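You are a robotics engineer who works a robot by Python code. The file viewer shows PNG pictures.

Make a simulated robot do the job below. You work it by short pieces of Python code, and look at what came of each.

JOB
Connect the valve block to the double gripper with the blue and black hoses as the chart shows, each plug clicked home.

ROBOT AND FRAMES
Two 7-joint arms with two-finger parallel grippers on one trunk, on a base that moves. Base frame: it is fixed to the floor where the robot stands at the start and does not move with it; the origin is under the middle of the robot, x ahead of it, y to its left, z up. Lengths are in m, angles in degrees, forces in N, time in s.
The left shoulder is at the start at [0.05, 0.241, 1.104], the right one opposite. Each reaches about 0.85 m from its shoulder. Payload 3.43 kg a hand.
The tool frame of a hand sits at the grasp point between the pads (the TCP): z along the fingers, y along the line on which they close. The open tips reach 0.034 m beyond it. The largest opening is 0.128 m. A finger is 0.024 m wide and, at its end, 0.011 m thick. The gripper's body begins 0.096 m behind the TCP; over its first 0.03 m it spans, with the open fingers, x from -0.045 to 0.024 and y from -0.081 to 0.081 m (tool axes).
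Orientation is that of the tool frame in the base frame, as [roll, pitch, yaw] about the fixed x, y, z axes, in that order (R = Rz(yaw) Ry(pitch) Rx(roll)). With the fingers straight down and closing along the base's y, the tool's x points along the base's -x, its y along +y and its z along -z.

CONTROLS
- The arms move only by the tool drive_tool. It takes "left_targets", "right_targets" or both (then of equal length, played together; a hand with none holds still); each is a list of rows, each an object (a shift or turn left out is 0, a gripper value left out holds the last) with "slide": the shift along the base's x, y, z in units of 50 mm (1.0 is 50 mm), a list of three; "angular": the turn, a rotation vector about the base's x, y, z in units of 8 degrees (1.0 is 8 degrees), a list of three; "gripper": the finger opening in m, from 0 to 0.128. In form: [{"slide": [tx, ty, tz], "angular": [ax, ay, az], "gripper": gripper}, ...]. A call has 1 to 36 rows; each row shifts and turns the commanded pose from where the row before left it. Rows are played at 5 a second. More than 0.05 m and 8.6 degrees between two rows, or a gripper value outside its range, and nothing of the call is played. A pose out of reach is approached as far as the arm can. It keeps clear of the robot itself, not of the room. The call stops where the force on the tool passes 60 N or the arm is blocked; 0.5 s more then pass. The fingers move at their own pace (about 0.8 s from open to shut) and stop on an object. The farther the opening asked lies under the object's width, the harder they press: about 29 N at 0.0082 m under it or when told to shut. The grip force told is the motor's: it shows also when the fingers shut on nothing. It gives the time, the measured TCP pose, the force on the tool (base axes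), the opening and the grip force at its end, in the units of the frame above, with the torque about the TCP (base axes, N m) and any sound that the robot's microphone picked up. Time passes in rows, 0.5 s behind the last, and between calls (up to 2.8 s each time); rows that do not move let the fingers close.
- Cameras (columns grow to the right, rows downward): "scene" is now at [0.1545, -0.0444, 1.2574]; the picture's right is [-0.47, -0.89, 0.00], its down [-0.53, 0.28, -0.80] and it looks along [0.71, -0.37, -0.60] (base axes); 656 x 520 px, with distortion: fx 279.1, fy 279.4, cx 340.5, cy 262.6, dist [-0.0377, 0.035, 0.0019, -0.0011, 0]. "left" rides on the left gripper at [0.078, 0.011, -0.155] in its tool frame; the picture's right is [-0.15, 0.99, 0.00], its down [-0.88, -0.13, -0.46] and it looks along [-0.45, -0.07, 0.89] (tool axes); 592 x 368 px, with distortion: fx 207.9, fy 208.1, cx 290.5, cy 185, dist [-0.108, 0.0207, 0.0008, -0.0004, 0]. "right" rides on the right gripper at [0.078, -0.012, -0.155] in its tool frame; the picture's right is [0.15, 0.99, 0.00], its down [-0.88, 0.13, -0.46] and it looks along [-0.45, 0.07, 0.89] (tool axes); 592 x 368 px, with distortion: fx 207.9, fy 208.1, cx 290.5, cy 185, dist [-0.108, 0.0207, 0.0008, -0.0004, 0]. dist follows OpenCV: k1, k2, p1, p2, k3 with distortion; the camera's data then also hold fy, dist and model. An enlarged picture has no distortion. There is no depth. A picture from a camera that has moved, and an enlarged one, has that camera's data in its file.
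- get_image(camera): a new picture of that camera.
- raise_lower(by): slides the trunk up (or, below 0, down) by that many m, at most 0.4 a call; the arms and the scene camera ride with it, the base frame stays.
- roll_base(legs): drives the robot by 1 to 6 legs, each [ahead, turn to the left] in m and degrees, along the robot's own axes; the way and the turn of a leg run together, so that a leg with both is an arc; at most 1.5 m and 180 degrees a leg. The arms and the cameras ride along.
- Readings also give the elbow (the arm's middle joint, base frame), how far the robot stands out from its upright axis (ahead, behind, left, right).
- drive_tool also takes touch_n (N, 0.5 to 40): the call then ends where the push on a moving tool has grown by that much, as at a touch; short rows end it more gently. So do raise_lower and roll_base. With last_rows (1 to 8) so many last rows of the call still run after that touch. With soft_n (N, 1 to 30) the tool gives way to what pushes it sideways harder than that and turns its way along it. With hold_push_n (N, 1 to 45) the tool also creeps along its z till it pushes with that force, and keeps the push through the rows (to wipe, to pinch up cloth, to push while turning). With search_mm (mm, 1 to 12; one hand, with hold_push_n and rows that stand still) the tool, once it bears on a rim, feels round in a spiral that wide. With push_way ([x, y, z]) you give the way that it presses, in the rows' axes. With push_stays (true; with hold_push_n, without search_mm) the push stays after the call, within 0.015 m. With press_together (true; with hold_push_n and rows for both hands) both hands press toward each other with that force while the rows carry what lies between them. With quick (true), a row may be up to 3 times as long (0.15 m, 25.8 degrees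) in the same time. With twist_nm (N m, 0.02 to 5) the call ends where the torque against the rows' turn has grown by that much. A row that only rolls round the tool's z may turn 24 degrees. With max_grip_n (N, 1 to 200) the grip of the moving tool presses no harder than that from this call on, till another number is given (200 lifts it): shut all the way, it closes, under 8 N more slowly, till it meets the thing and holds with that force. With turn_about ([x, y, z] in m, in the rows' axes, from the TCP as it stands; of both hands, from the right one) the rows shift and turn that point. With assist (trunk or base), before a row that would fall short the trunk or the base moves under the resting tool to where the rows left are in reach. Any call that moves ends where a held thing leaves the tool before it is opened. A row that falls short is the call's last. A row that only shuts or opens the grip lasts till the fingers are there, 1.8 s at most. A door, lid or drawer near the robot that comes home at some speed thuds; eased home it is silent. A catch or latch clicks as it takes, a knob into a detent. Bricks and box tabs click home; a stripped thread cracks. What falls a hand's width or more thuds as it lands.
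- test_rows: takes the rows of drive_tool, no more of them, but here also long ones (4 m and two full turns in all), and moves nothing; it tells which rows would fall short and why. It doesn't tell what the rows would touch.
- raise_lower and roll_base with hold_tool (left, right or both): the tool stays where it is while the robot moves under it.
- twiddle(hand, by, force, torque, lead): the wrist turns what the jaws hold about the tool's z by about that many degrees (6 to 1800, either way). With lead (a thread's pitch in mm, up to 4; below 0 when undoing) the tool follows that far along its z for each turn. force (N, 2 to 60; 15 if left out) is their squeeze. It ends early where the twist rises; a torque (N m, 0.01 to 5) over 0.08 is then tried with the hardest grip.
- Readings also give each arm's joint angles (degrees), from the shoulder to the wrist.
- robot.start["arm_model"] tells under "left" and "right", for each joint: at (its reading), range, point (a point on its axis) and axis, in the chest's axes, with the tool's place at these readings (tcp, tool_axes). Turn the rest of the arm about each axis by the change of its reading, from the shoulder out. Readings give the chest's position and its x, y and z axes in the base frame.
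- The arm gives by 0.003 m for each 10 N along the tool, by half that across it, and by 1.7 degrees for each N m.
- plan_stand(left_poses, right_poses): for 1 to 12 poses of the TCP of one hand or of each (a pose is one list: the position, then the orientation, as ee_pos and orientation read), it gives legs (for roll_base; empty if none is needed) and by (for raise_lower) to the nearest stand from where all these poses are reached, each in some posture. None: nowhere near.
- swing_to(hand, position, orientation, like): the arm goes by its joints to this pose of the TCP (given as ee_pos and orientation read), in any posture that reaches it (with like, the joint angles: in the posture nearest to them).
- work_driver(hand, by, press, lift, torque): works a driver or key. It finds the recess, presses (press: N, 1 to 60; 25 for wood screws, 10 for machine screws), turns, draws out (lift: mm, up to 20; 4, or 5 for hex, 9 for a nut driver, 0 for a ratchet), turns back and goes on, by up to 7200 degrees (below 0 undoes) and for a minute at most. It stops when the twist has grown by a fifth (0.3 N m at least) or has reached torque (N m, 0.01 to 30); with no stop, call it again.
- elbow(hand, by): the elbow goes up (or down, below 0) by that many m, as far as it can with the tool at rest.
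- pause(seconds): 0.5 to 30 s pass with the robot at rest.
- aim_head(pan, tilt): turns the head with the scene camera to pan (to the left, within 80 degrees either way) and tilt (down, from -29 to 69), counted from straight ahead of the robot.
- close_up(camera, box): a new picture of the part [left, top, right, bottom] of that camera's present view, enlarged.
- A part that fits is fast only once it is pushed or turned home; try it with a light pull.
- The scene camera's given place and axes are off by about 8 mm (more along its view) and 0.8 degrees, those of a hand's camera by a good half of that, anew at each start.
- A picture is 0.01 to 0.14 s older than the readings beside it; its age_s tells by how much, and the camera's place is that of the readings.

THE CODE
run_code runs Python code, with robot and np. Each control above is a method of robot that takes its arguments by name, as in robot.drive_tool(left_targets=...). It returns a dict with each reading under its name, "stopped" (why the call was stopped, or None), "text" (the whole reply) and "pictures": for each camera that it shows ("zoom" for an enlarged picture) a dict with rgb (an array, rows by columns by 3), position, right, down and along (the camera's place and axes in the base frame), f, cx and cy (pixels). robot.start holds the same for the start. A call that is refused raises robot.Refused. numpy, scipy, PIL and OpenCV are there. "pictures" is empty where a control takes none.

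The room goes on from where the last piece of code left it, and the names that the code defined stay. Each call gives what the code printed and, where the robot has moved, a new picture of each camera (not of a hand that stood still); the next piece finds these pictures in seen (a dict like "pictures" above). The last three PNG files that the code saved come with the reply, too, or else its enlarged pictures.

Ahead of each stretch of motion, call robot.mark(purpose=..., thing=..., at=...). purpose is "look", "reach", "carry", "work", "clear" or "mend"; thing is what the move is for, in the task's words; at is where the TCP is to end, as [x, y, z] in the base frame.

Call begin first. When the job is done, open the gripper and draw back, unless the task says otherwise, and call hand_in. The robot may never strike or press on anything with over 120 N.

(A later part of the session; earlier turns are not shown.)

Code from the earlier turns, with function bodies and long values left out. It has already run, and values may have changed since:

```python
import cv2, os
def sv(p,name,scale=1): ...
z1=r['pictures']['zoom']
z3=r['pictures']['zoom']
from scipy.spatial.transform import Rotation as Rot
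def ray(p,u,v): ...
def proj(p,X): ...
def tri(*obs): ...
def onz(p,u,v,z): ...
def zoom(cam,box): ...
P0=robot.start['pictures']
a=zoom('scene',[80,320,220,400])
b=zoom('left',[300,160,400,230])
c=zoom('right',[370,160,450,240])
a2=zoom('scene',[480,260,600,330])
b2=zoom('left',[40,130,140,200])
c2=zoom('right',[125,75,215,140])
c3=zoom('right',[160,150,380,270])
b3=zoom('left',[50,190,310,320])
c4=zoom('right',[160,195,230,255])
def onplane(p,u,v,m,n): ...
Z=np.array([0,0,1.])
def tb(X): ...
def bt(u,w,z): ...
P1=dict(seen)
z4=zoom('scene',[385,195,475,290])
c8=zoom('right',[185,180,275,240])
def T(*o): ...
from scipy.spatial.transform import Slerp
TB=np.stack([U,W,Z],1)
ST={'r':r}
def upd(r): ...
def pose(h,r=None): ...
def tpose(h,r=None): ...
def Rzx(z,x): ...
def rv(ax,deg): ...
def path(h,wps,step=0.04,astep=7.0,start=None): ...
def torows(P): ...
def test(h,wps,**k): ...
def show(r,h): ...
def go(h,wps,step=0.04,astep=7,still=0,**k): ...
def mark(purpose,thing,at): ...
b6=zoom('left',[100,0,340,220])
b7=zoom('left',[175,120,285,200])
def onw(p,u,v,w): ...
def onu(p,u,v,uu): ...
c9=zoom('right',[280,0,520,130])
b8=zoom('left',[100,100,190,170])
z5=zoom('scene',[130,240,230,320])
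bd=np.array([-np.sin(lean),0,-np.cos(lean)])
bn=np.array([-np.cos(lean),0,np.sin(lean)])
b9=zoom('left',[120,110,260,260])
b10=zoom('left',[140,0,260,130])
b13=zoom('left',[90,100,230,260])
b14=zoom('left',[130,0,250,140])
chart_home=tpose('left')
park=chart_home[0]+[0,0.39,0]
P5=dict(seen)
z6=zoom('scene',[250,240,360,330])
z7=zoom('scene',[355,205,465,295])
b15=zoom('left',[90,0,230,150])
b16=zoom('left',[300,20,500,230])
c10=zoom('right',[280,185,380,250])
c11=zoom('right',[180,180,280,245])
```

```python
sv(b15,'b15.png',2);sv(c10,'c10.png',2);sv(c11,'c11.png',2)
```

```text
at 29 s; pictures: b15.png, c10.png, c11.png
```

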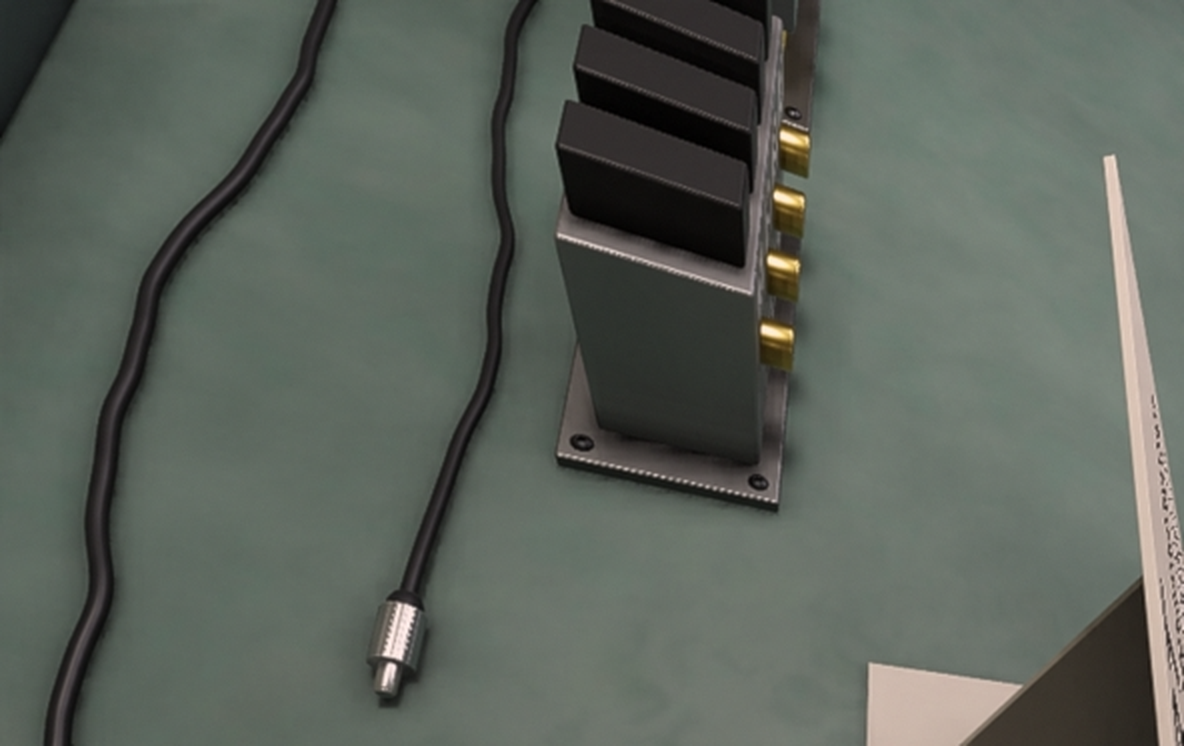

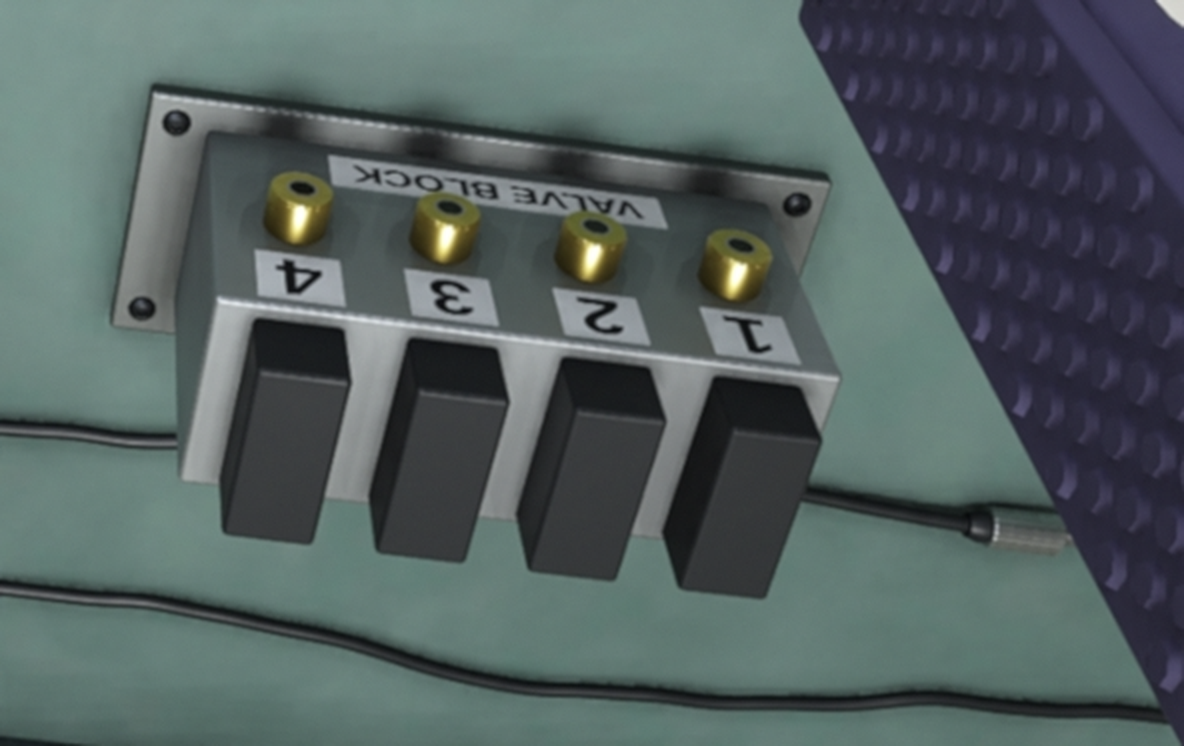

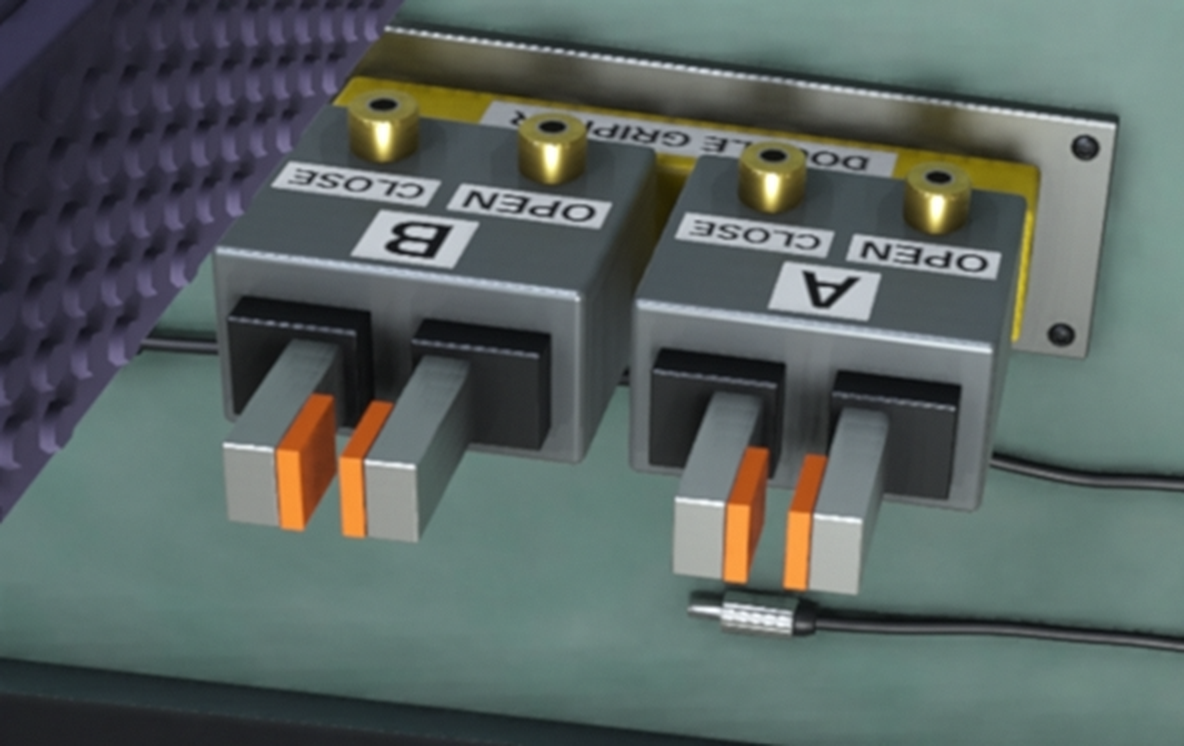

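```python
from scipy.optimize import least_squares
OBS=[]
def add(p,cam,s,**pts):
    for n,(x,y) in pts.items(): OBS.append((p,cam,n,(x+.5)/s-.5,(y+.5)/s-.5))
add(z6,'scene',1.8,V1=(309,674),V2=(516,614),V3=(715,559),V4=(906,507),vFL=(168,839),vBL=(112,619),vFR=(1021,588),tFL=(147,515),tFR=(982,299),tBL=(91,325))
add(z7,'scene',1.8,G1=(406,704),G2=(579,655),G3=(795,595),G4=(952,548),gFL=(212,868),gBL=(85,697),gFR=(994,639),aFL=(397,206),aBL=(342,157),bFR=(977,79),AFL=(306,488),BFR=(1047,303))
add(c10,'right',2,V4=(302,188),V3=(450,207),V2=(596,227),V1=(741,246),vFR=(176,123),vFL=(797,204),tFL=(838,377),tFR=(217,299))
add(c11,'right',2,G4=(383,104),G3=(552,127),G2=(773,156),G1=(938,177),gFL=(1085,148),gBL=(1061,335),aFL=(861,519),aBL=(858,592),bFR=(223,443),AFL=(992,349),BFR=(215,250))
add(b15,'left',2,vFL=(758,481),vBL=(581,441),gFL=(793,112),tFL=(751,291),tBL=(557,236))
add(b9,'left',2,vBL=(416,664),gFL=(672,61),gBL=(500,32),tBL=(385,603),tFL=(637,596),V2=(687,427),V3=(692,319),V4=(697,220))
add(b10,'left',2,gFL=(642,683),gBL=(462,652),AFL=(648,468),aFL=(605,254),aBL=(522,231),G1=(684,540),G2=(688,456),G3=(693,353),G4=(697,281))
add(b7,'left',1.8,vFL=(810,240),vBL=(858,476),vFR=(465,171),gFL=(372,154),gFR=(155,109),V1=(571,234),V2=(494,216),V3=(422,200),V4=(359,186),tFL=(496,352),tBL=(564,581),AFL=(64,238))
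add(b13,'left',1,gFL=(375,77),gBL=(281,64));add(b14,'left',1,gFL=(313,344),gBL=(211,328))
add(z1,'scene',1,G4=(383,349),G3=(315,356),gFR=(404,406),bFR=(406,147))
add(z4,'scene',1.5,G4=(612,521),G3=(488,556),gFR=(645,591),bFR=(630,151),cTR=(322,193))
add(c4,'right',1,G2=(229,198),G1=(328,229))
add(c8,'right',1.6,G4=(289,91),G3=(436,110),G2=(627,135),G1=(771,155),cTR=(830,342))
add(a,'scene',1,B1L=(165,247),B2L=(490,274));add(b,'left',1,B1L=(365,218),B2L=(174,137));add(c,'right',1,B1L=(343,239),B2L=(249,148))
add(a2,'scene',1,B2R=(498,225),B1R=(207,232));add(b2,'left',1,B2R=(118,169),B1R=(348,226));add(c2,'right',1,B2R=(188,121),B1R=(416,256))
add(c9,'right',1.6,B2L=(570,502),B1L=(664,561));add(b16,'left',2,B2L=(345,578),B1L=(330,712))
add(z3,'scene',1,cTL=(55,73),cTR=(585,45),cBL=(119,470),cBR=(609,397));add(c3,'right',1,cBL=(538,193),cBR=(208,71));add(b3,'left',1,cBL=(562,95),cBR=(266,68))
add(b8,'left',1.5,cTL=(318,422),cTR=(153,267));add(z5,'scene',1.2,cTL=(233,268))
add(b6,'left',1.8,cBL=(732,46))
CAL={c_:np.zeros(6) for c_ in ('scene','left','right')}
def corr(p,cam,x=None):
    x=CAL[cam] if x is None else x
    M=np.stack([p['right'],p['down'],p['along']],1).astype(float)
    u_,_,vt=np.linalg.svd(M);M=u_@vt
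    M2=M@Rot.from_rotvec(x[3:]).as_matrix()
    q=dict(p);q['position']=np.array(p['position'])+M@x[:3];q['right'],q['down'],q['along']=M2.T;return q
def bundle(verbose=True):
    names=sorted({o[2] for o in OBS});cams=['scene','left','right']
    names=[n for n in names if sum(o[2]==n for o in OBS)>1]
    ob=[o for o in OBS if o[2] in names]
    keys=[]
    def key(o): return (o[1],)+tuple(np.round(o[0]['position'],4))+tuple(np.round(o[0]['along'],3))
    for o in ob:
        if key(o) not in keys: keys.append(key(o))
    X0=np.array([tri(*[(o[0],o[3],o[4]) for o in ob if o[2]==n])[0] for n in names])
    Ms=np.array([np.stack([o[0]['right'],o[0]['down'],o[0]['along']],1) for o in ob],float)
    u_,_,vt=np.linalg.svd(Ms);Ms=u_@vt
    Os=np.array([o[0]['position'] for o in ob],float)
    D=np.array([np.linalg.solve(np.stack([o[0]['right'],o[0]['down'],o[0]['along']],1),ray(o[0],o[3],o[4])[1]) for o in ob]);D/=np.linalg.norm(D,axis=1)[:,None]
    ci=np.array([cams.index(o[1]) for o in ob]);ki=np.array([keys.index(key(o)) for o in ob]);ni=np.array([names.index(o[2]) for o in ob])
    nk=len(keys)
    sig=np.array([[.005]*3+[np.radians(.6)]*3,[.003]*3+[np.radians(.4)]*3,[.003]*3+[np.radians(.4)]*3]);sv_=np.array([.0004]*3+[np.radians(.06)]*3)
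    def res(x):
        C=x[:18].reshape(3,6);Vw=x[18:18+6*nk].reshape(nk,6);X=x[18+6*nk:].reshape(-1,3)
        c_=C[ci]+Vw[ki]
        Y=np.einsum('nji,nj->ni',Ms,X[ni]-Os)-c_[:,:3]
        Y=Rot.from_rotvec(c_[:,3:]).inv().apply(Y);dist=np.linalg.norm(Y,axis=1)[:,None]
        e=(Y/dist-D)*dist/0.0004
        return np.concatenate([e.ravel(),(C/sig).ravel(),(Vw/sv_).ravel()])
    s=least_squares(res,np.concatenate([np.zeros(18+6*nk),X0.ravel()]),loss='soft_l1',x_scale=1e-3)
    for i,c_ in enumerate(cams): CAL[c_]=s.x[6*i:6*i+6].copy()
    X=s.x[18+6*nk:].reshape(-1,3);e=np.linalg.norm(res(s.x)[:3*len(ob)].reshape(-1,3),axis=1)*0.4
    cov=np.linalg.inv(s.jac.T@s.jac);sd=np.sqrt(np.diag(cov))
    PT={n:tb(X[i]) for i,n in enumerate(names)}
    if verbose:
        for i,c_ in enumerate(cams): print(c_,(CAL[c_][:3]*1000).round(1),np.degrees(CAL[c_][3:]).round(2),'sd',(sd[6*i:6*i+3]*1000).round(1),np.degrees(sd[6*i+3:6*i+6]).round(2))
        print('rms mm',np.sqrt((e**2).mean()),[(ob[i][1],ob[i][2],round(e[i],1)) for i in np.argsort(-e)[:6]])
        for i,n in enumerate(names): print(n,PT[n],(sd[18+6*nk+3*i:18+6*nk+3*i+3]*1000).round(1))
    return PT
PT=bundle()
```

```text
scene [-3.5  5.5 -0.5] [-0.56  0.08 -0.24] sd [1.6 1.8 1.5] [0.13 0.13 0.09]
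left [ 3.6  1.2 -3.5] [-0.06  0.22 -0.13] sd [0.8 1.1 1.8] [0.07 0.1  0.1 ]
right [ 8.4 -3.6  3.9] [-0.69 -0.6   0.35] sd [1.9 2.2 1.5] [0.15 0.14 0.09]
rms mm 0.4172183770675207 [('right', 'cBR', np.float64(1.3)), ('scene', 'cBL', np.float64(1.3)), ('left', 'cBR', np.float64(1.2)), ('right', 'B2R', np.float64(1.2)), ('left', 'tFL', np.float64(1.0)), ('left', 'tFL', np.float64(1.0))]
AFL [ 0.8188 -0.3251  0.9755] [1.  1.4 1.3]
B1L [0.4973 0.2889 0.8604] [0.9 1.4 1.5]
B1R [ 0.484  -0.4564  0.864 ] [1.1 1.9 2.1]
B2L [0.4603 0.179  0.8617] [0.8 1.3 1.5]
B2R [ 0.4618 -0.5655  0.865 ] [1.2 2.4 2.3]
BFR [ 0.8154 -0.5424  0.9753] [1.4 1.9 1.7]
G1 [ 0.8024 -0.3506  0.914 ] [0.9 1.4 1.3]
G2 [ 0.8015 -0.4007  0.9139] [1.  1.5 1.3]
G3 [ 0.8004 -0.4666  0.9142] [1.  1.5 1.4]
G4 [ 0.7994 -0.5165  0.9146] [1.1 1.6 1.4]
V1 [ 0.8069 -0.0541  0.9139] [0.7 1.4 1.2]
V2 [ 0.8065 -0.0999  0.9135] [0.7 1.4 1.2]
V3 [ 0.8057 -0.1461  0.9138] [0.8 1.4 1.2]
V4 [ 0.8049 -0.1921  0.9137] [0.8 1.4 1.2]
aBL [ 0.8595 -0.3511  1.0363] [1.1 1.4 1.3]
aFL [ 0.8347 -0.3513  1.0366] [1.1 1.4 1.3]
bFR [ 0.8329 -0.5166  1.0361] [1.4 1.7 1.4]
cBL [0.58   0.1072 0.8573] [0.7 1.3 1.4]
cBR [ 0.5764 -0.3116  0.858 ] [1.1 1.5 1.9]
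cTL [0.7303 0.106  1.1171] [0.8 1.4 1.4]
cTR [ 0.7275 -0.3122  1.1177] [1.1 1.3 1.4]
gBL [ 0.8926 -0.31    0.8599] [0.9 1.5 1.3]
gFL [ 0.8173 -0.3085  0.8605] [0.8 1.4 1.3]
gFR [ 0.8127 -0.558   0.8615] [1.2 1.9 1.5]
tBL [ 0.8903 -0.0307  0.9556] [0.8 1.5 1.2]
tFL [ 0.8224 -0.0298  0.9559] [0.8 1.4 1.2]
tFR [ 0.8198 -0.2173  0.9558] [1.2 1.4 1.6]
vBL [ 0.8973 -0.0199  0.8601] [0.7 1.5 1.2]
vFL [ 0.8218 -0.0186  0.8602] [0.7 1.5 1.2]
vFR [ 0.8185 -0.2286  0.8606] [0.8 1.4 1.3]
at 29 s; pictures: none, as the robot has not moved
```

```python
ZT=0.854
def C(p,cam): return corr(p,cam)
def px(x,y,s): return (x+.5)/s-.5,(y+.5)/s-.5
rb=ST['r']['robot x, y, heading'];print(rb,tb([rb[0],rb[1],0]))
hd=np.radians(rb[2]);RB=rv([0,0,1],rb[2]);OB=np.array([rb[0],rb[1],0])
def symtri(o1,o2):
    (p1,d1),(p2,d2)=ray(*o1),ray(*o2)
    p1=RB.T@(p1-OB);d1=RB.T@d1;p2=RB.T@(p2-OB)*[1,-1,1];d2=RB.T@d2*[1,-1,1]
    A=np.zeros((3,3));b_=np.zeros(3)
    for o,d in((p1,d1),(p2,d2)): M=np.eye(3)-np.outer(d,d);A+=M;b_+=M@o
    return np.linalg.solve(A,b_)
B16=C(b16,'left');C9=C(c9,'right')
print('lower plate corner',symtri((B16,*px(520,578,2)),(B16,*px(440,342,2))),symtri((B16,*px(520,578,2)),(C9,*px(340,158,1.6))))
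print('hip motor',symtri((B16,*px(510,648,2)),(C9,*px(252,45,1.6))))
print('ring screw',symtri((B16,*px(592,415,2)),(B16,*px(538,254,2))))
print('thigh top',symtri((B16,*px(368,585,2)),(B16,*px(335,408,2))))
print('pelvis',symtri((B16,*px(405,560,2)),(B16,*px(385,465,2))))
# plug size
A_=C(a,'scene')
for n,uv in dict(tip=(84,260),front=(120,253),rear=(207,238),boot=(245,232)).items(): print(n,tb(onz(A_,*uv,ZT+0.007)))
o,d=ray(A_,165,247);dist=np.linalg.norm(onz(A_,165,247,ZT+.007)-o)
ang=lambda p,u1,v1,u2,v2: np.arccos(ray(p,u1,v1)[1]@ray(p,u2,v2)[1])
print('dia sleeve',dist*ang(A_,163,225,169,268),'nose',dist*ang(A_,102,248,104,268),'hose',dist*ang(A_,300,218,302,233))
B15=C(b15,'left');C10=C(c10,'right');C11=C(c11,'right');B10=C(b10,'left');B9=C(b9,'left')
print('K1',[tb(onz(B15,*px(x,y,2),ZT+.003)).round(3) for x,y in [(398,635),(420,560),(490,370),(503,230),(500,120),(525,5)]],[tb(onz(B10,*px(x,y,2),ZT+.003)).round(3) for x,y in [(282,740),(290,640),(345,530),(388,410),(405,260),(418,113)]])
print('K2',[tb(onz(C10,*px(x,y,2),ZT+.003)).round(3) for x,y in [(1160,715),(930,698),(750,703),(540,688),(370,648),(160,604),(0,588)]],tb(onz(C11,*px(757,615,2),ZT+.007)))
print('edge',[tb(onz(C(P5['scene'],'scene'),x,y,ZT)).round(3) for x,y in [(646,352),(500,433),(345,519)]],tb(onz(C(P1['left'],'left'),440,69,ZT)))
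```

```text
[0.198, -0.0268, -14.2] [0.1984 0.0233 0.    ]
lower plate corner [0.0524 0.144  0.8557] [0.0637 0.1368 0.8744]
hip motor [-0.0183  0.189   0.7773]
ring screw [0.1348 0.0766 1.0194]
thigh top [0.1335 0.113  0.744 ]
pelvis [0.0414 0.0655 0.7127]
tip [0.4974 0.3134 0.861 ]
front [0.4977 0.3027 0.861 ]
rear [0.4975 0.2762 0.861 ]
boot [0.4972 0.2644 0.861 ]
dia sleeve 0.014590261171193004 nose 0.006567920122146256 hose 0.005333218756789264
K1 [array([0.949, 0.097, 0.857]), array([0.947, 0.059, 0.857]), array([ 0.936, -0.053,  0.857]), array([ 0.942, -0.144,  0.857]), array([ 0.953, -0.221,  0.857]), array([ 0.953, -0.317,  0.857])] [array([ 0.953, -0.254,  0.857]), array([ 0.956, -0.303,  0.857]), array([ 0.943, -0.366,  0.857]), array([ 0.934, -0.442,  0.857]), array([ 0.936, -0.542,  0.857]), array([ 0.94 , -0.652,  0.857])]
K2 [array([1.03 , 0.181, 0.857]), array([1.034, 0.091, 0.857]), array([1.046, 0.024, 0.857]), array([ 1.049, -0.056,  0.857]), array([ 1.039, -0.124,  0.857]), array([ 1.028, -0.205,  0.857]), array([ 1.028, -0.265,  0.857])] [ 1.0324 -0.4106  0.861 ]
edge [array([ 0.422, -0.753,  0.854]), array([ 0.424, -0.337,  0.854]), array([ 0.43 , -0.051,  0.854])] [0.4383 0.4382 0.854 ]
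at 29 s; pictures: none, as the robot has not moved
```

```python
z8=zoom('scene',[490,335,590,405]);sv(z8,'z8.png',1.8)
A2=C(a2,'scene');ZP=ZT+0.0073
f=lambda p,u,v,z=ZP: tb(onz(p,u,v,z)).round(4)
print('B1R tip,rear',f(A2,261,222),f(A2,170,239),'B2 hose near',f(A2,240,283,ZT+.003),f(A2,180,308,ZT+.003),f(A2,300,272,ZT+.003))
print('B2R tip,rear',f(A2,545,216),f(A2,460,232))
print('B2L tip,rear',f(A_,411,288),f(A_,535,266),'B1 hose near',f(A_,420,206,ZT+.003),f(A_,350,220,ZT+.003))
S0=C(P0['left'],'left')
im=P0['left']['rgb'].astype(int);m_=(im[...,2]-im[...,0]>60)&(im[...,2]>130)&(im[...,2]-im[...,1]>40)
def topview(p,cam,z=ZT+0.003,ur=(0.40,1.12),wr=(0.45,-0.78),res=0.001):
    q=C(p,cam);us=np.arange(ur[1],ur[0],-res);ws=np.arange(wr[0],wr[1],-res)
    G=np.stack(list(np.meshgrid(us,ws,indexing='ij'))+[np.full((len(us),len(ws)),z)],-1).reshape(-1,3)@TB.T
    X=G-q['position'];Cc=np.stack([X@q['right'],X@q['down'],X@q['along']],1)
    x,y=Cc[:,0]/Cc[:,2],Cc[:,1]/Cc[:,2];r2=x*x+y*y
    if 'dist' in q:
        k1,k2,p1,p2,k3=q['dist'];rad=1+k1*r2+k2*r2**2;x,y=x*rad+2*p1*x*y+p2*(r2+2*x*x),y*rad+p1*(r2+2*y*y)+2*p2*x*y
    mu=(x*q['f']+q['cx']);mv=(y*q.get('fy',q['f'])+q['cy']);mu[Cc[:,2]<0.02]=-9
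    out=cv2.remap(np.ascontiguousarray(p['rgb']),mu.reshape(len(us),-1).astype('f4'),mv.reshape(len(us),-1).astype('f4'),cv2.INTER_CUBIC)
    st=0.1 if res>=0.0007 else 0.02
    for uu in np.arange(np.ceil(ur[0]/st)*st,ur[1],st):
        y_=int(round((ur[1]-uu)/res));cv2.line(out,(0,y_),(12,y_),(255,255,0),1);cv2.putText(out,'%.2f'%uu,(14,y_+4),0,0.4,(255,255,0),1)
    for ww in np.arange(np.ceil(wr[1]/st)*st,wr[0],st):
        x_=int(round((wr[0]-ww)/res));cv2.line(out,(x_,0),(x_,12),(255,255,0),1);cv2.putText(out,'%.2f'%ww,(x_-15,24),0,0.4,(255,255,0),1)
    return out
sv(topview(P5['scene'],'scene'),'top.png')
```

```text
B1R tip,rear [ 0.4862 -0.4837  0.8613] [ 0.4859 -0.4427  0.8613] B2 hose near [ 0.4631 -0.4561  0.857 ] [ 0.4571 -0.4252  0.857 ] [ 0.463  -0.4824  0.857 ]
B2R tip,rear [ 0.4643 -0.5938  0.8613] [ 0.4643 -0.5538  0.8613]
B2L tip,rear [0.4608 0.2034 0.8613] [0.4603 0.1649 0.8613] B1 hose near [0.4984 0.2106 0.857 ] [0.4977 0.233  0.857 ]
at 29 s; pictures: z8.png, top.png
```

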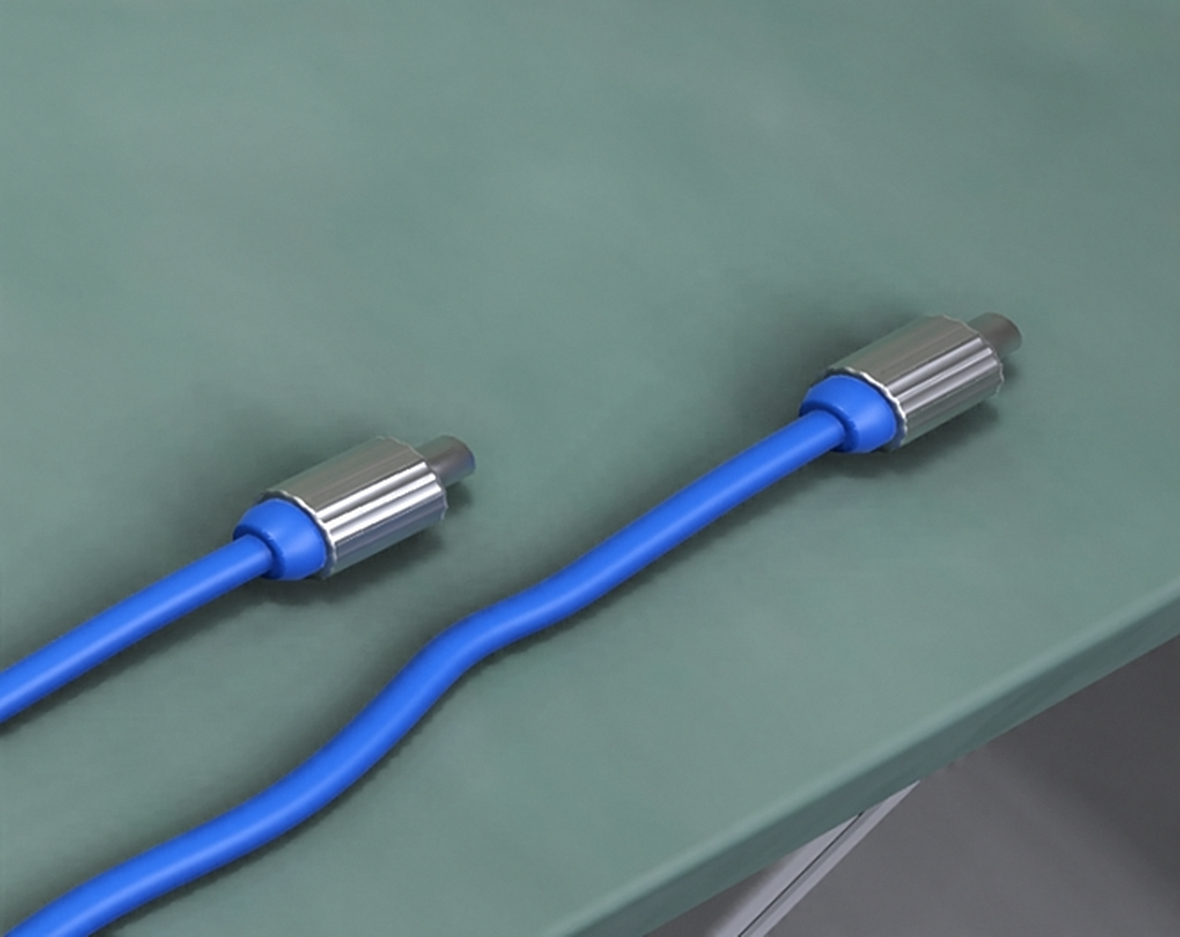

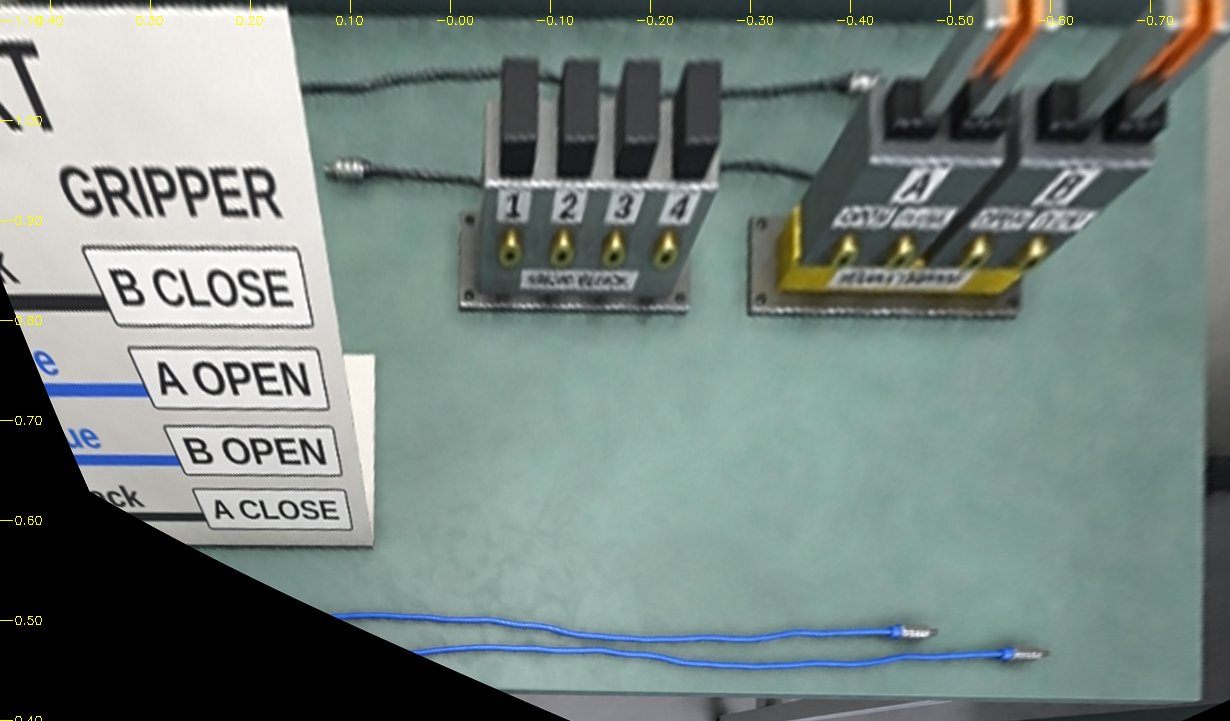

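```python
def Rplug(e,lean=10,roll=0):
    """tool frame for a plug whose nose points along e; camera on the hose side; roll about e"""
    e=np.array(e,float);e/=np.linalg.norm(e);up=Z-e*(Z@e);up/=np.linalg.norm(up);t=np.radians(lean)
    R=Rzx(np.sin(t)*e-np.cos(t)*up,-np.cos(t)*e-np.sin(t)*up)
    return rv(e,roll)@R if roll else R
def tcp_for_pick(front,e,R,clear=0.0005,gap=0.03,back=0.0155):
    """front: centre of the sleeve's front face"""
    e=np.array(e,float);e/=np.linalg.norm(e)
    tip=np.array(front,float)-back*e
    low=0.012*abs(R[2,0])+(gap/2+0.011)*abs(R[2,1])
    dz=ZT+clear+low-tip[2]
    zp=R[:,2]-e*(R[:,2]@e);zp/=np.linalg.norm(zp)
    tip=tip+zp*dz/zp[2]
    return tip-0.034*R[:,2]
def flow(h,wps,n=None,step=0.04,astep=7.0,start=None,smooth=5):
    P=path(h,wps,step=step/8,astep=astep/8,start=start)
    X=np.array([p[0] for p in P]);Q=Rot.from_matrix(np.array([p[1] for p in P])).as_quat()
    for i in range(1,len(Q)):
        if Q[i]@Q[i-1]<0: Q[i]*=-1
    Y=np.hstack([X,Q])
    for _ in range(smooth*8): Y[1:-1]=0.25*Y[:-2]+0.5*Y[1:-1]+0.25*Y[2:]
    Rs=Rot.from_quat(Y[:,3:]);
    ds=np.maximum(np.linalg.norm(np.diff(Y[:,:3],axis=0),axis=1)/step,np.degrees((Rs[1:]*Rs[:-1].inv()).magnitude())/astep)+1e-9
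    s=np.concatenate([[0],np.cumsum(ds)])
    need=int(np.ceil(s[-1]+1.6))
    if n is None: n=need
    v=np.ones(n)
    if n>=5: v[0]=v[-1]=0.4;v[1]=v[-2]=0.8
    t=np.concatenate([[0],np.cumsum(v)]);t=t/t[-1]*s[-1];t[-1]=s[-1]
    sl=Slerp(s,Rs);out=[]
    for ti in t:
        i=min(int(np.searchsorted(s,ti)),len(P)-1)
        out.append((np.array([np.interp(ti,s,Y[:,k_]) for k_ in range(3)]),sl(min(ti,s[-1])).as_matrix(),P[i][2]))
    return out
def plan2(L=None,R=None,n=None,**k):
    hs={h:w for h,w in (('left',L),('right',R)) if w}
    n=max([n or 0]+[len(flow(h,w,**k))-1 for h,w in hs.items()])
    return {h+'_targets':torows(flow(h,w,n=n,**k)) for h,w in hs.items()}
def test2(pl):
    n=len(next(iter(pl.values())))
    if n>36:
        q={}
        for h,rows in pl.items():
            q[h]=[]
            for i in range(0,n,2):
                rr=rows[i:i+2];Rt=Rot.identity()
                for x in rr: Rt=Rot.from_rotvec(np.radians(np.array(x['angular'])*8))*Rt
                q[h].append({'slide':[float(v) for v in np.sum([x['slide'] for x in rr],0)],'angular':[float(v) for v in np.degrees(Rt.as_rotvec())/8]})
        pl=q
    t=robot.test_rows(**pl);print(n,'rows:',t['text']);return t
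def run2(pl,**k):
    n=len(next(iter(pl.values())))
    for i in range(0,n,36):
        r=upd(robot.drive_tool(**{h:rows[i:i+36] for h,rows in pl.items()},**k))
        if r['stopped']: break
    for h in pl: show(r,h.split('_')[0])
    return r
chart_park=tpose('left')
eL=np.array([0.013,1,0]);eR=np.array([-0.005,-1,0])
RL=Rplug(eL);RR=Rplug(eR)
gL=tcp_for_pick((0.4606,0.1922,ZP),eL,RL);gR=tcp_for_pick((0.463,-0.5805,ZP),eR,RR);print(gL,gR)
p0,Rp=chart_park
back1=p0-0.07*Rp[:,2]+[0,0,0.02]
d=Rot.from_matrix(RL@Rp.T).as_rotvec();Rm=Rot.from_rotvec(d*0.3).as_matrix()@Rp
Lw=[(back1,Rp,0.03),((0.66,0.29,1.2),Rm,0.03),((0.48,0.19,1.02),RL,0.03),(gL-0.045*RL[:,2],RL,0.03)]
Rw=[((0.47,-0.53,1.05),RR,0.034),(gR-0.045*RR[:,2],RR,0.034)]
pl=plan2(Lw,Rw);t=test2(pl)
```

```text
[0.4603 0.1708 0.8901] [ 0.4631 -0.5591  0.8901]
18 rows: left hand would fall short: row 2, 3 (row 2: joint 6 at its end (1 is at the shoulder); short by 0.015 m and 0.0 degrees; another posture of the arm reaches the last pose; with assist the robot looks for a place from which the rows are in reach)
at 29 s; pictures: scene
```

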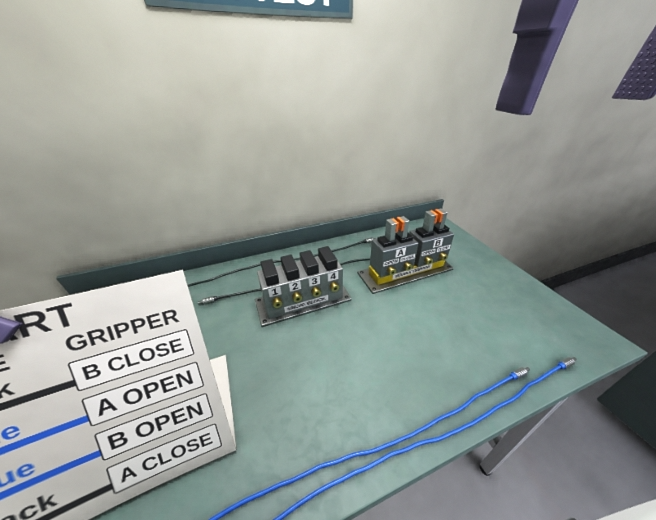

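```python
for rot in (0,12,-12):
    Rb=rv(bn,rot)@Rp
    back1=p0-0.05*bd+[0,-0.02,0]
    Lw=[(back1,Rb,0.04),((0.70,0.26,1.205),Rm,0.04),((0.48,0.19,1.02),RL,0.03),(gL-0.045*RL[:,2],RL,0.03)]
    pl=plan2(Lw,Rw);print(rot,Rb[:,2]);t=test2(pl)
```

```text
0 [-0.3568 -0.7093 -0.608 ]
18 rows: every row is in reach
12 [-0.2766 -0.8403 -0.4662]
18 rows: every row is in reach
-12 [-0.4218 -0.5472 -0.7229]
18 rows: left hand would fall short: row 2 (row 2: joint 6 at its end (1 is at the shoulder); short by 0.005 m and 1.0 degrees; another posture of the arm reaches the last pose; with assist the robot looks for a place from which the rows are in reach)
at 29 s; pictures: scene
```

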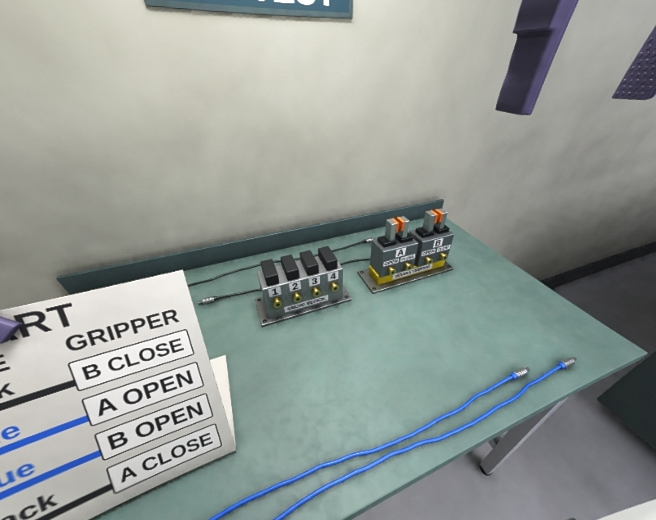

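```python
def handpts(gap):
    P=[]
    for sg in (-1,1):
        for z_ in np.linspace(-0.096,0.034,14):
            tk=0.011 if z_>0.0 else 0.02
            for x_ in (-0.012,0,0.012):
                for y_ in (gap/2,gap/2+tk): P.append((x_,sg*y_,z_))
    for z_ in (-0.096,-0.126,-0.16):
        for x_ in (-0.047,0,0.026):
            for y_ in np.linspace(-0.081,0.081,7): P.append((x_,y_,z_))
    for z_ in (-0.14,-0.19):
        for x_ in (0.06,0.105):
            for y_ in (-0.035,0,0.035): P.append((x_,y_,z_))
    for z_ in (-0.19,-0.236,-0.28):
        for an in np.arange(8)*np.pi/4: P.append((0.055*np.cos(an),0.055*np.sin(an),z_))
    return np.array(P)
def boxd(X,c_,half,R=np.eye(3)):
    q=np.abs((X-c_)@R)-half;return (np.linalg.norm(np.maximum(q,0),axis=1)+np.minimum(q.max(1),0)).min()
def bx(u0,u1,w0,w1,z0,z1): return (np.array([u0+u1,w0+w1,z0+z1])/2,np.abs(np.array([u1-u0,w1-w0,z1-z0]))/2,np.eye(3))
OBST={'valve':bx(.82,.892,-.218,-.029,ZT,.98),'grip':bx(.815,.88,-.543,-.324,ZT,.99),'jaws':bx(.832,.86,-.518,-.35,ZT,1.038),'table':bx(.42,1.1,-.75,.44,.82,ZT),'upstand':bx(1.09,1.2,-.75,.44,.82,.92),'wall':bx(1.14,1.3,-2,2,0,2)}
def setchart(du,dw): OBST['chart']=(np.array([0.729+du,-0.103+dw,1.1175])+0.15*bd-0.0025*bn,np.array([0.15,0.21,0.003]),np.stack([bd,[0,1,0],bn],1))
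setchart(-0.003,0.389)
def clear(P,g0=0.03,skip=0):
    best={};g=g0
    for i,(p,R,gg) in enumerate(P):
        g=gg if gg is not None else g
        if i<skip: continue
        X=p+handpts(g)@R.T
        for n,o in OBST.items():
            d=boxd(X,*o)
            if n not in best or d<best[n][0]: best[n]=(round(float(d),4),i)
    print({n:v for n,v in best.items() if v[0]<0.06})
back1=p0-0.055*bd+[0,-0.02,0]
Lw=[(back1,Rp,0.045),((0.72,0.26,1.215),Rm,0.045),((0.48,0.19,1.04),RL,0.03),(gL-0.045*RL[:,2],RL,0.03)]
clear(flow('left',Lw,n=60),0.045);clear(flow('right',Rw,n=40))
pl=plan2(Lw,Rw);t=test2(pl)
```

```text
{'table': (0.0448, 60), 'chart': (0.0169, 6)}
{'table': (0.0448, 40)}
18 rows: every row is in reach
at 29 s; pictures: scene
```

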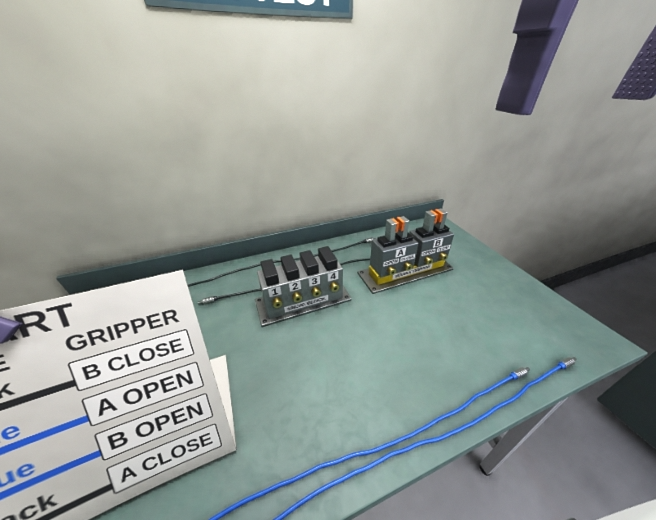

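```python
mark('clear','chart',back1)
r=upd(robot.drive_tool(left_targets=[{'gripper':0.045}]))
mark('reach','blue hose',gL)
r=run2(plan2(Lw,Rw))
```

```text
left tcp [0.4599 0.1636 0.9356] z [-0.002  0.177 -0.984] x [-0.007 -0.984 -0.177] F [-0.   0.1  0.1] M [-0.05 -0.02  0.  ] gap 0.0299 grip 0.1 q [122.8, 15.7, -131.9, 136.9, -83.9, 56.1, 15.6] elbow [0.51  0.335 1.373] stopped None
   > left joints allow a turn about the tool's z of: [180.0, -170.0]
   > right joints allow a turn about the tool's z of: [250.0, -90.0]
right tcp [ 0.4611 -0.5509  0.9327] z [-0.003 -0.177 -0.984] x [ 0.007  0.984 -0.177] F [ 0.3 -0.2 -0.2] M [-0.02 -0.01  0.  ] gap 0.0342 grip 0.0 q [26.7, 114.0, -56.3, 113.7, -90.9, 58.7, -79.6] elbow [ 0.207 -0.504  1.326] stopped None
   > left joints allow a turn about the tool's z of: [180.0, -170.0]
   > right joints allow a turn about the tool's z of: [250.0, -90.0]
at 35 s; pictures: scene, right, left
```

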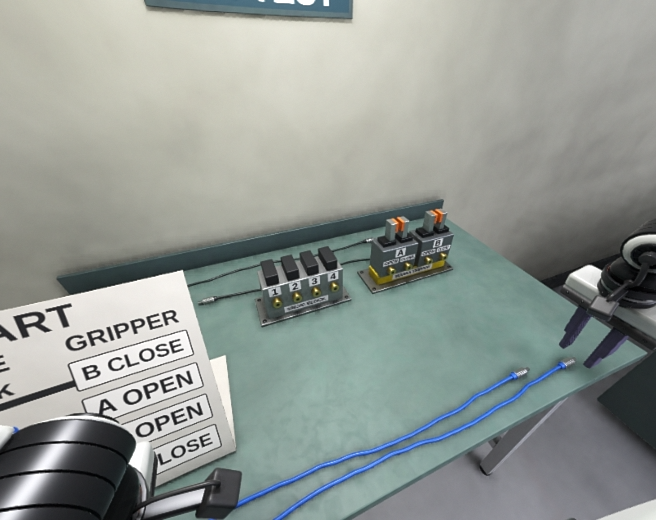

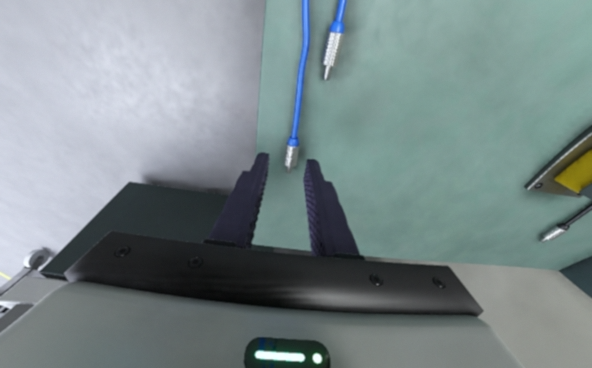

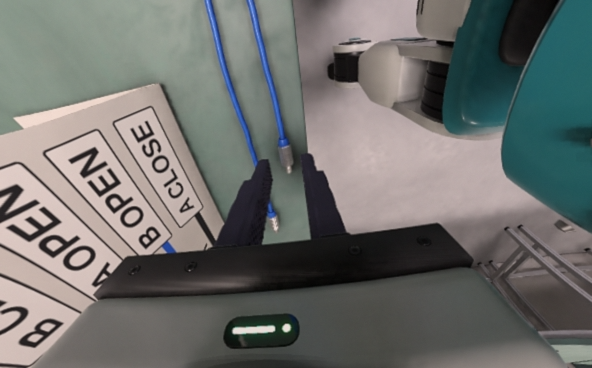

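```python
P6=dict(seen)
HB=[240,125,336,185]
l1=zoom('left',HB);r1=zoom('right',HB);r1b=zoom('right',[496,150,592,250]);r1c=zoom('right',[285,20,381,85]);z9=zoom('scene',[540,300,640,380]);l1b=zoom('left',[230,190,326,250])
def draw(p,cam,pts,s=2,col=(255,0,0)):
    im=cv2.resize(np.ascontiguousarray(p['rgb']),None,fx=s,fy=s,interpolation=cv2.INTER_CUBIC);q=C(p,cam)
    for X in pts:
        u_,v_=(proj(q,TB@np.array(X,float))+.5)*s-.5;cv2.drawMarker(im,(int(round(u_)),int(round(v_))),col,cv2.MARKER_CROSS,9,1)
    return im
def fingers(h,r=None):
    r=r or ST['r'];p,R=tpose(h,r);g=r[h+'_finger_gap']
    return [p+R@np.array([x_,sg*g/2,0.034]) for x_ in(-.012,.012) for sg in(-1,1)]
def plugpts(front,e):
    e=np.array(e,float);e/=np.linalg.norm(e);front=np.array(front,float);n_=np.cross(Z,e);n_/=np.linalg.norm(n_)
    return [front+0.011*e]+[front+s_*e+sg*0.0073*n_ for s_ in(0,-0.0265) for sg in(-1,1)]
sv(draw(l1,'left',fingers('left')+plugpts((0.4606,0.1922,ZP),eL)),'l1.png');sv(draw(r1,'right',fingers('right')+plugpts((0.463,-0.5805,ZP),eR)),'r1.png');sv(draw(z9,'scene',fingers('right')+plugpts((0.463,-0.5805,ZP),eR),1.6),'z9.png')
```

```text
at 35 s; pictures: l1.png, r1.png, z9.png
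```

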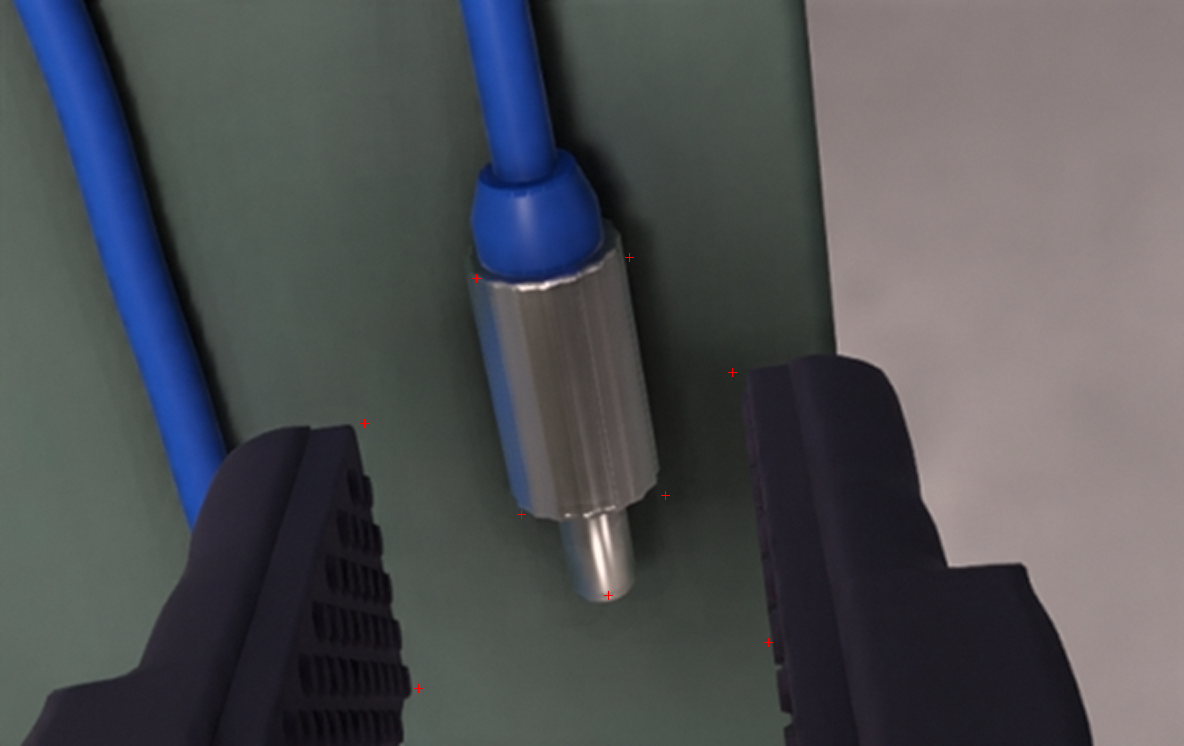

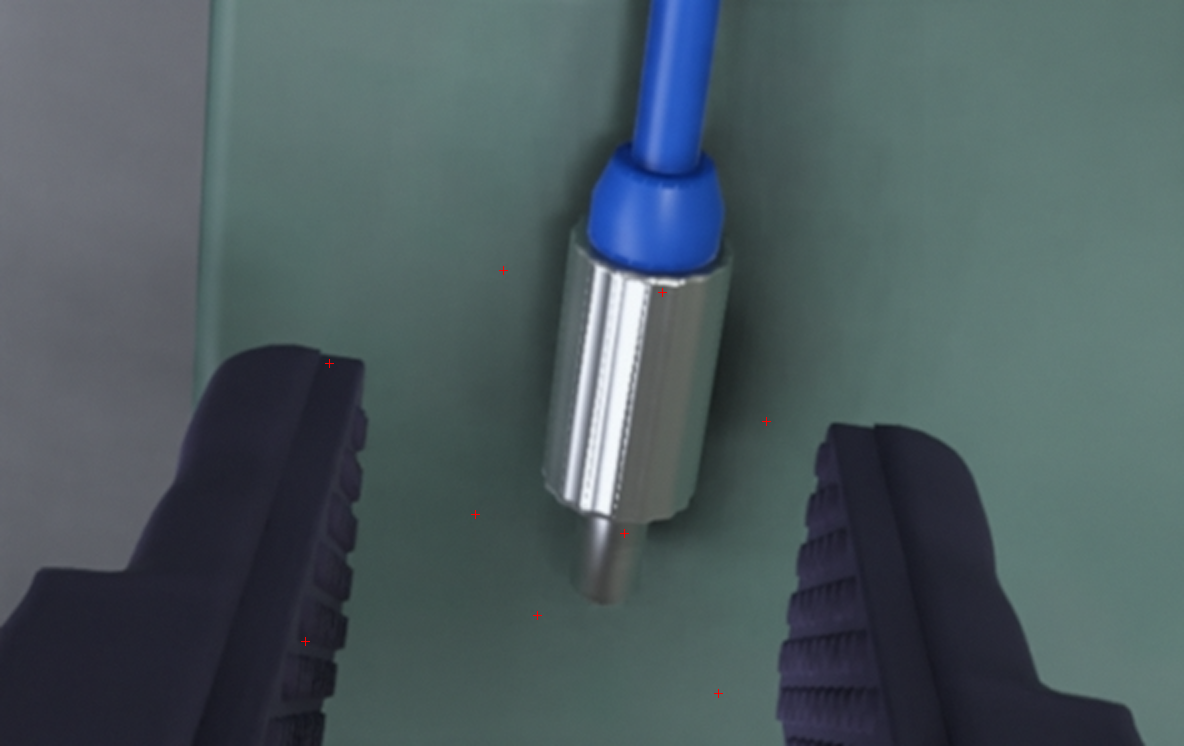

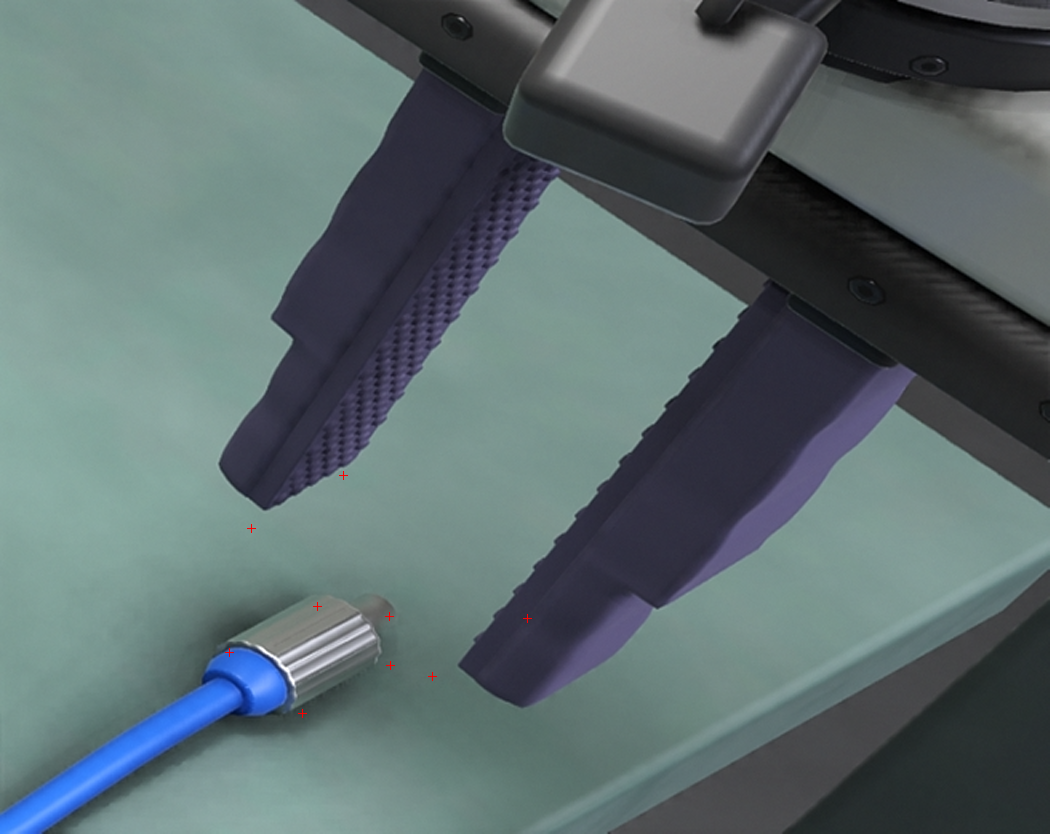

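```python
sv(r1b,'r1b.png',2);sv(r1c,'r1c.png',2);sv(l1b,'l1b.png',2)
```

```text
at 35 s; pictures: r1b.png, r1c.png, l1b.png
```

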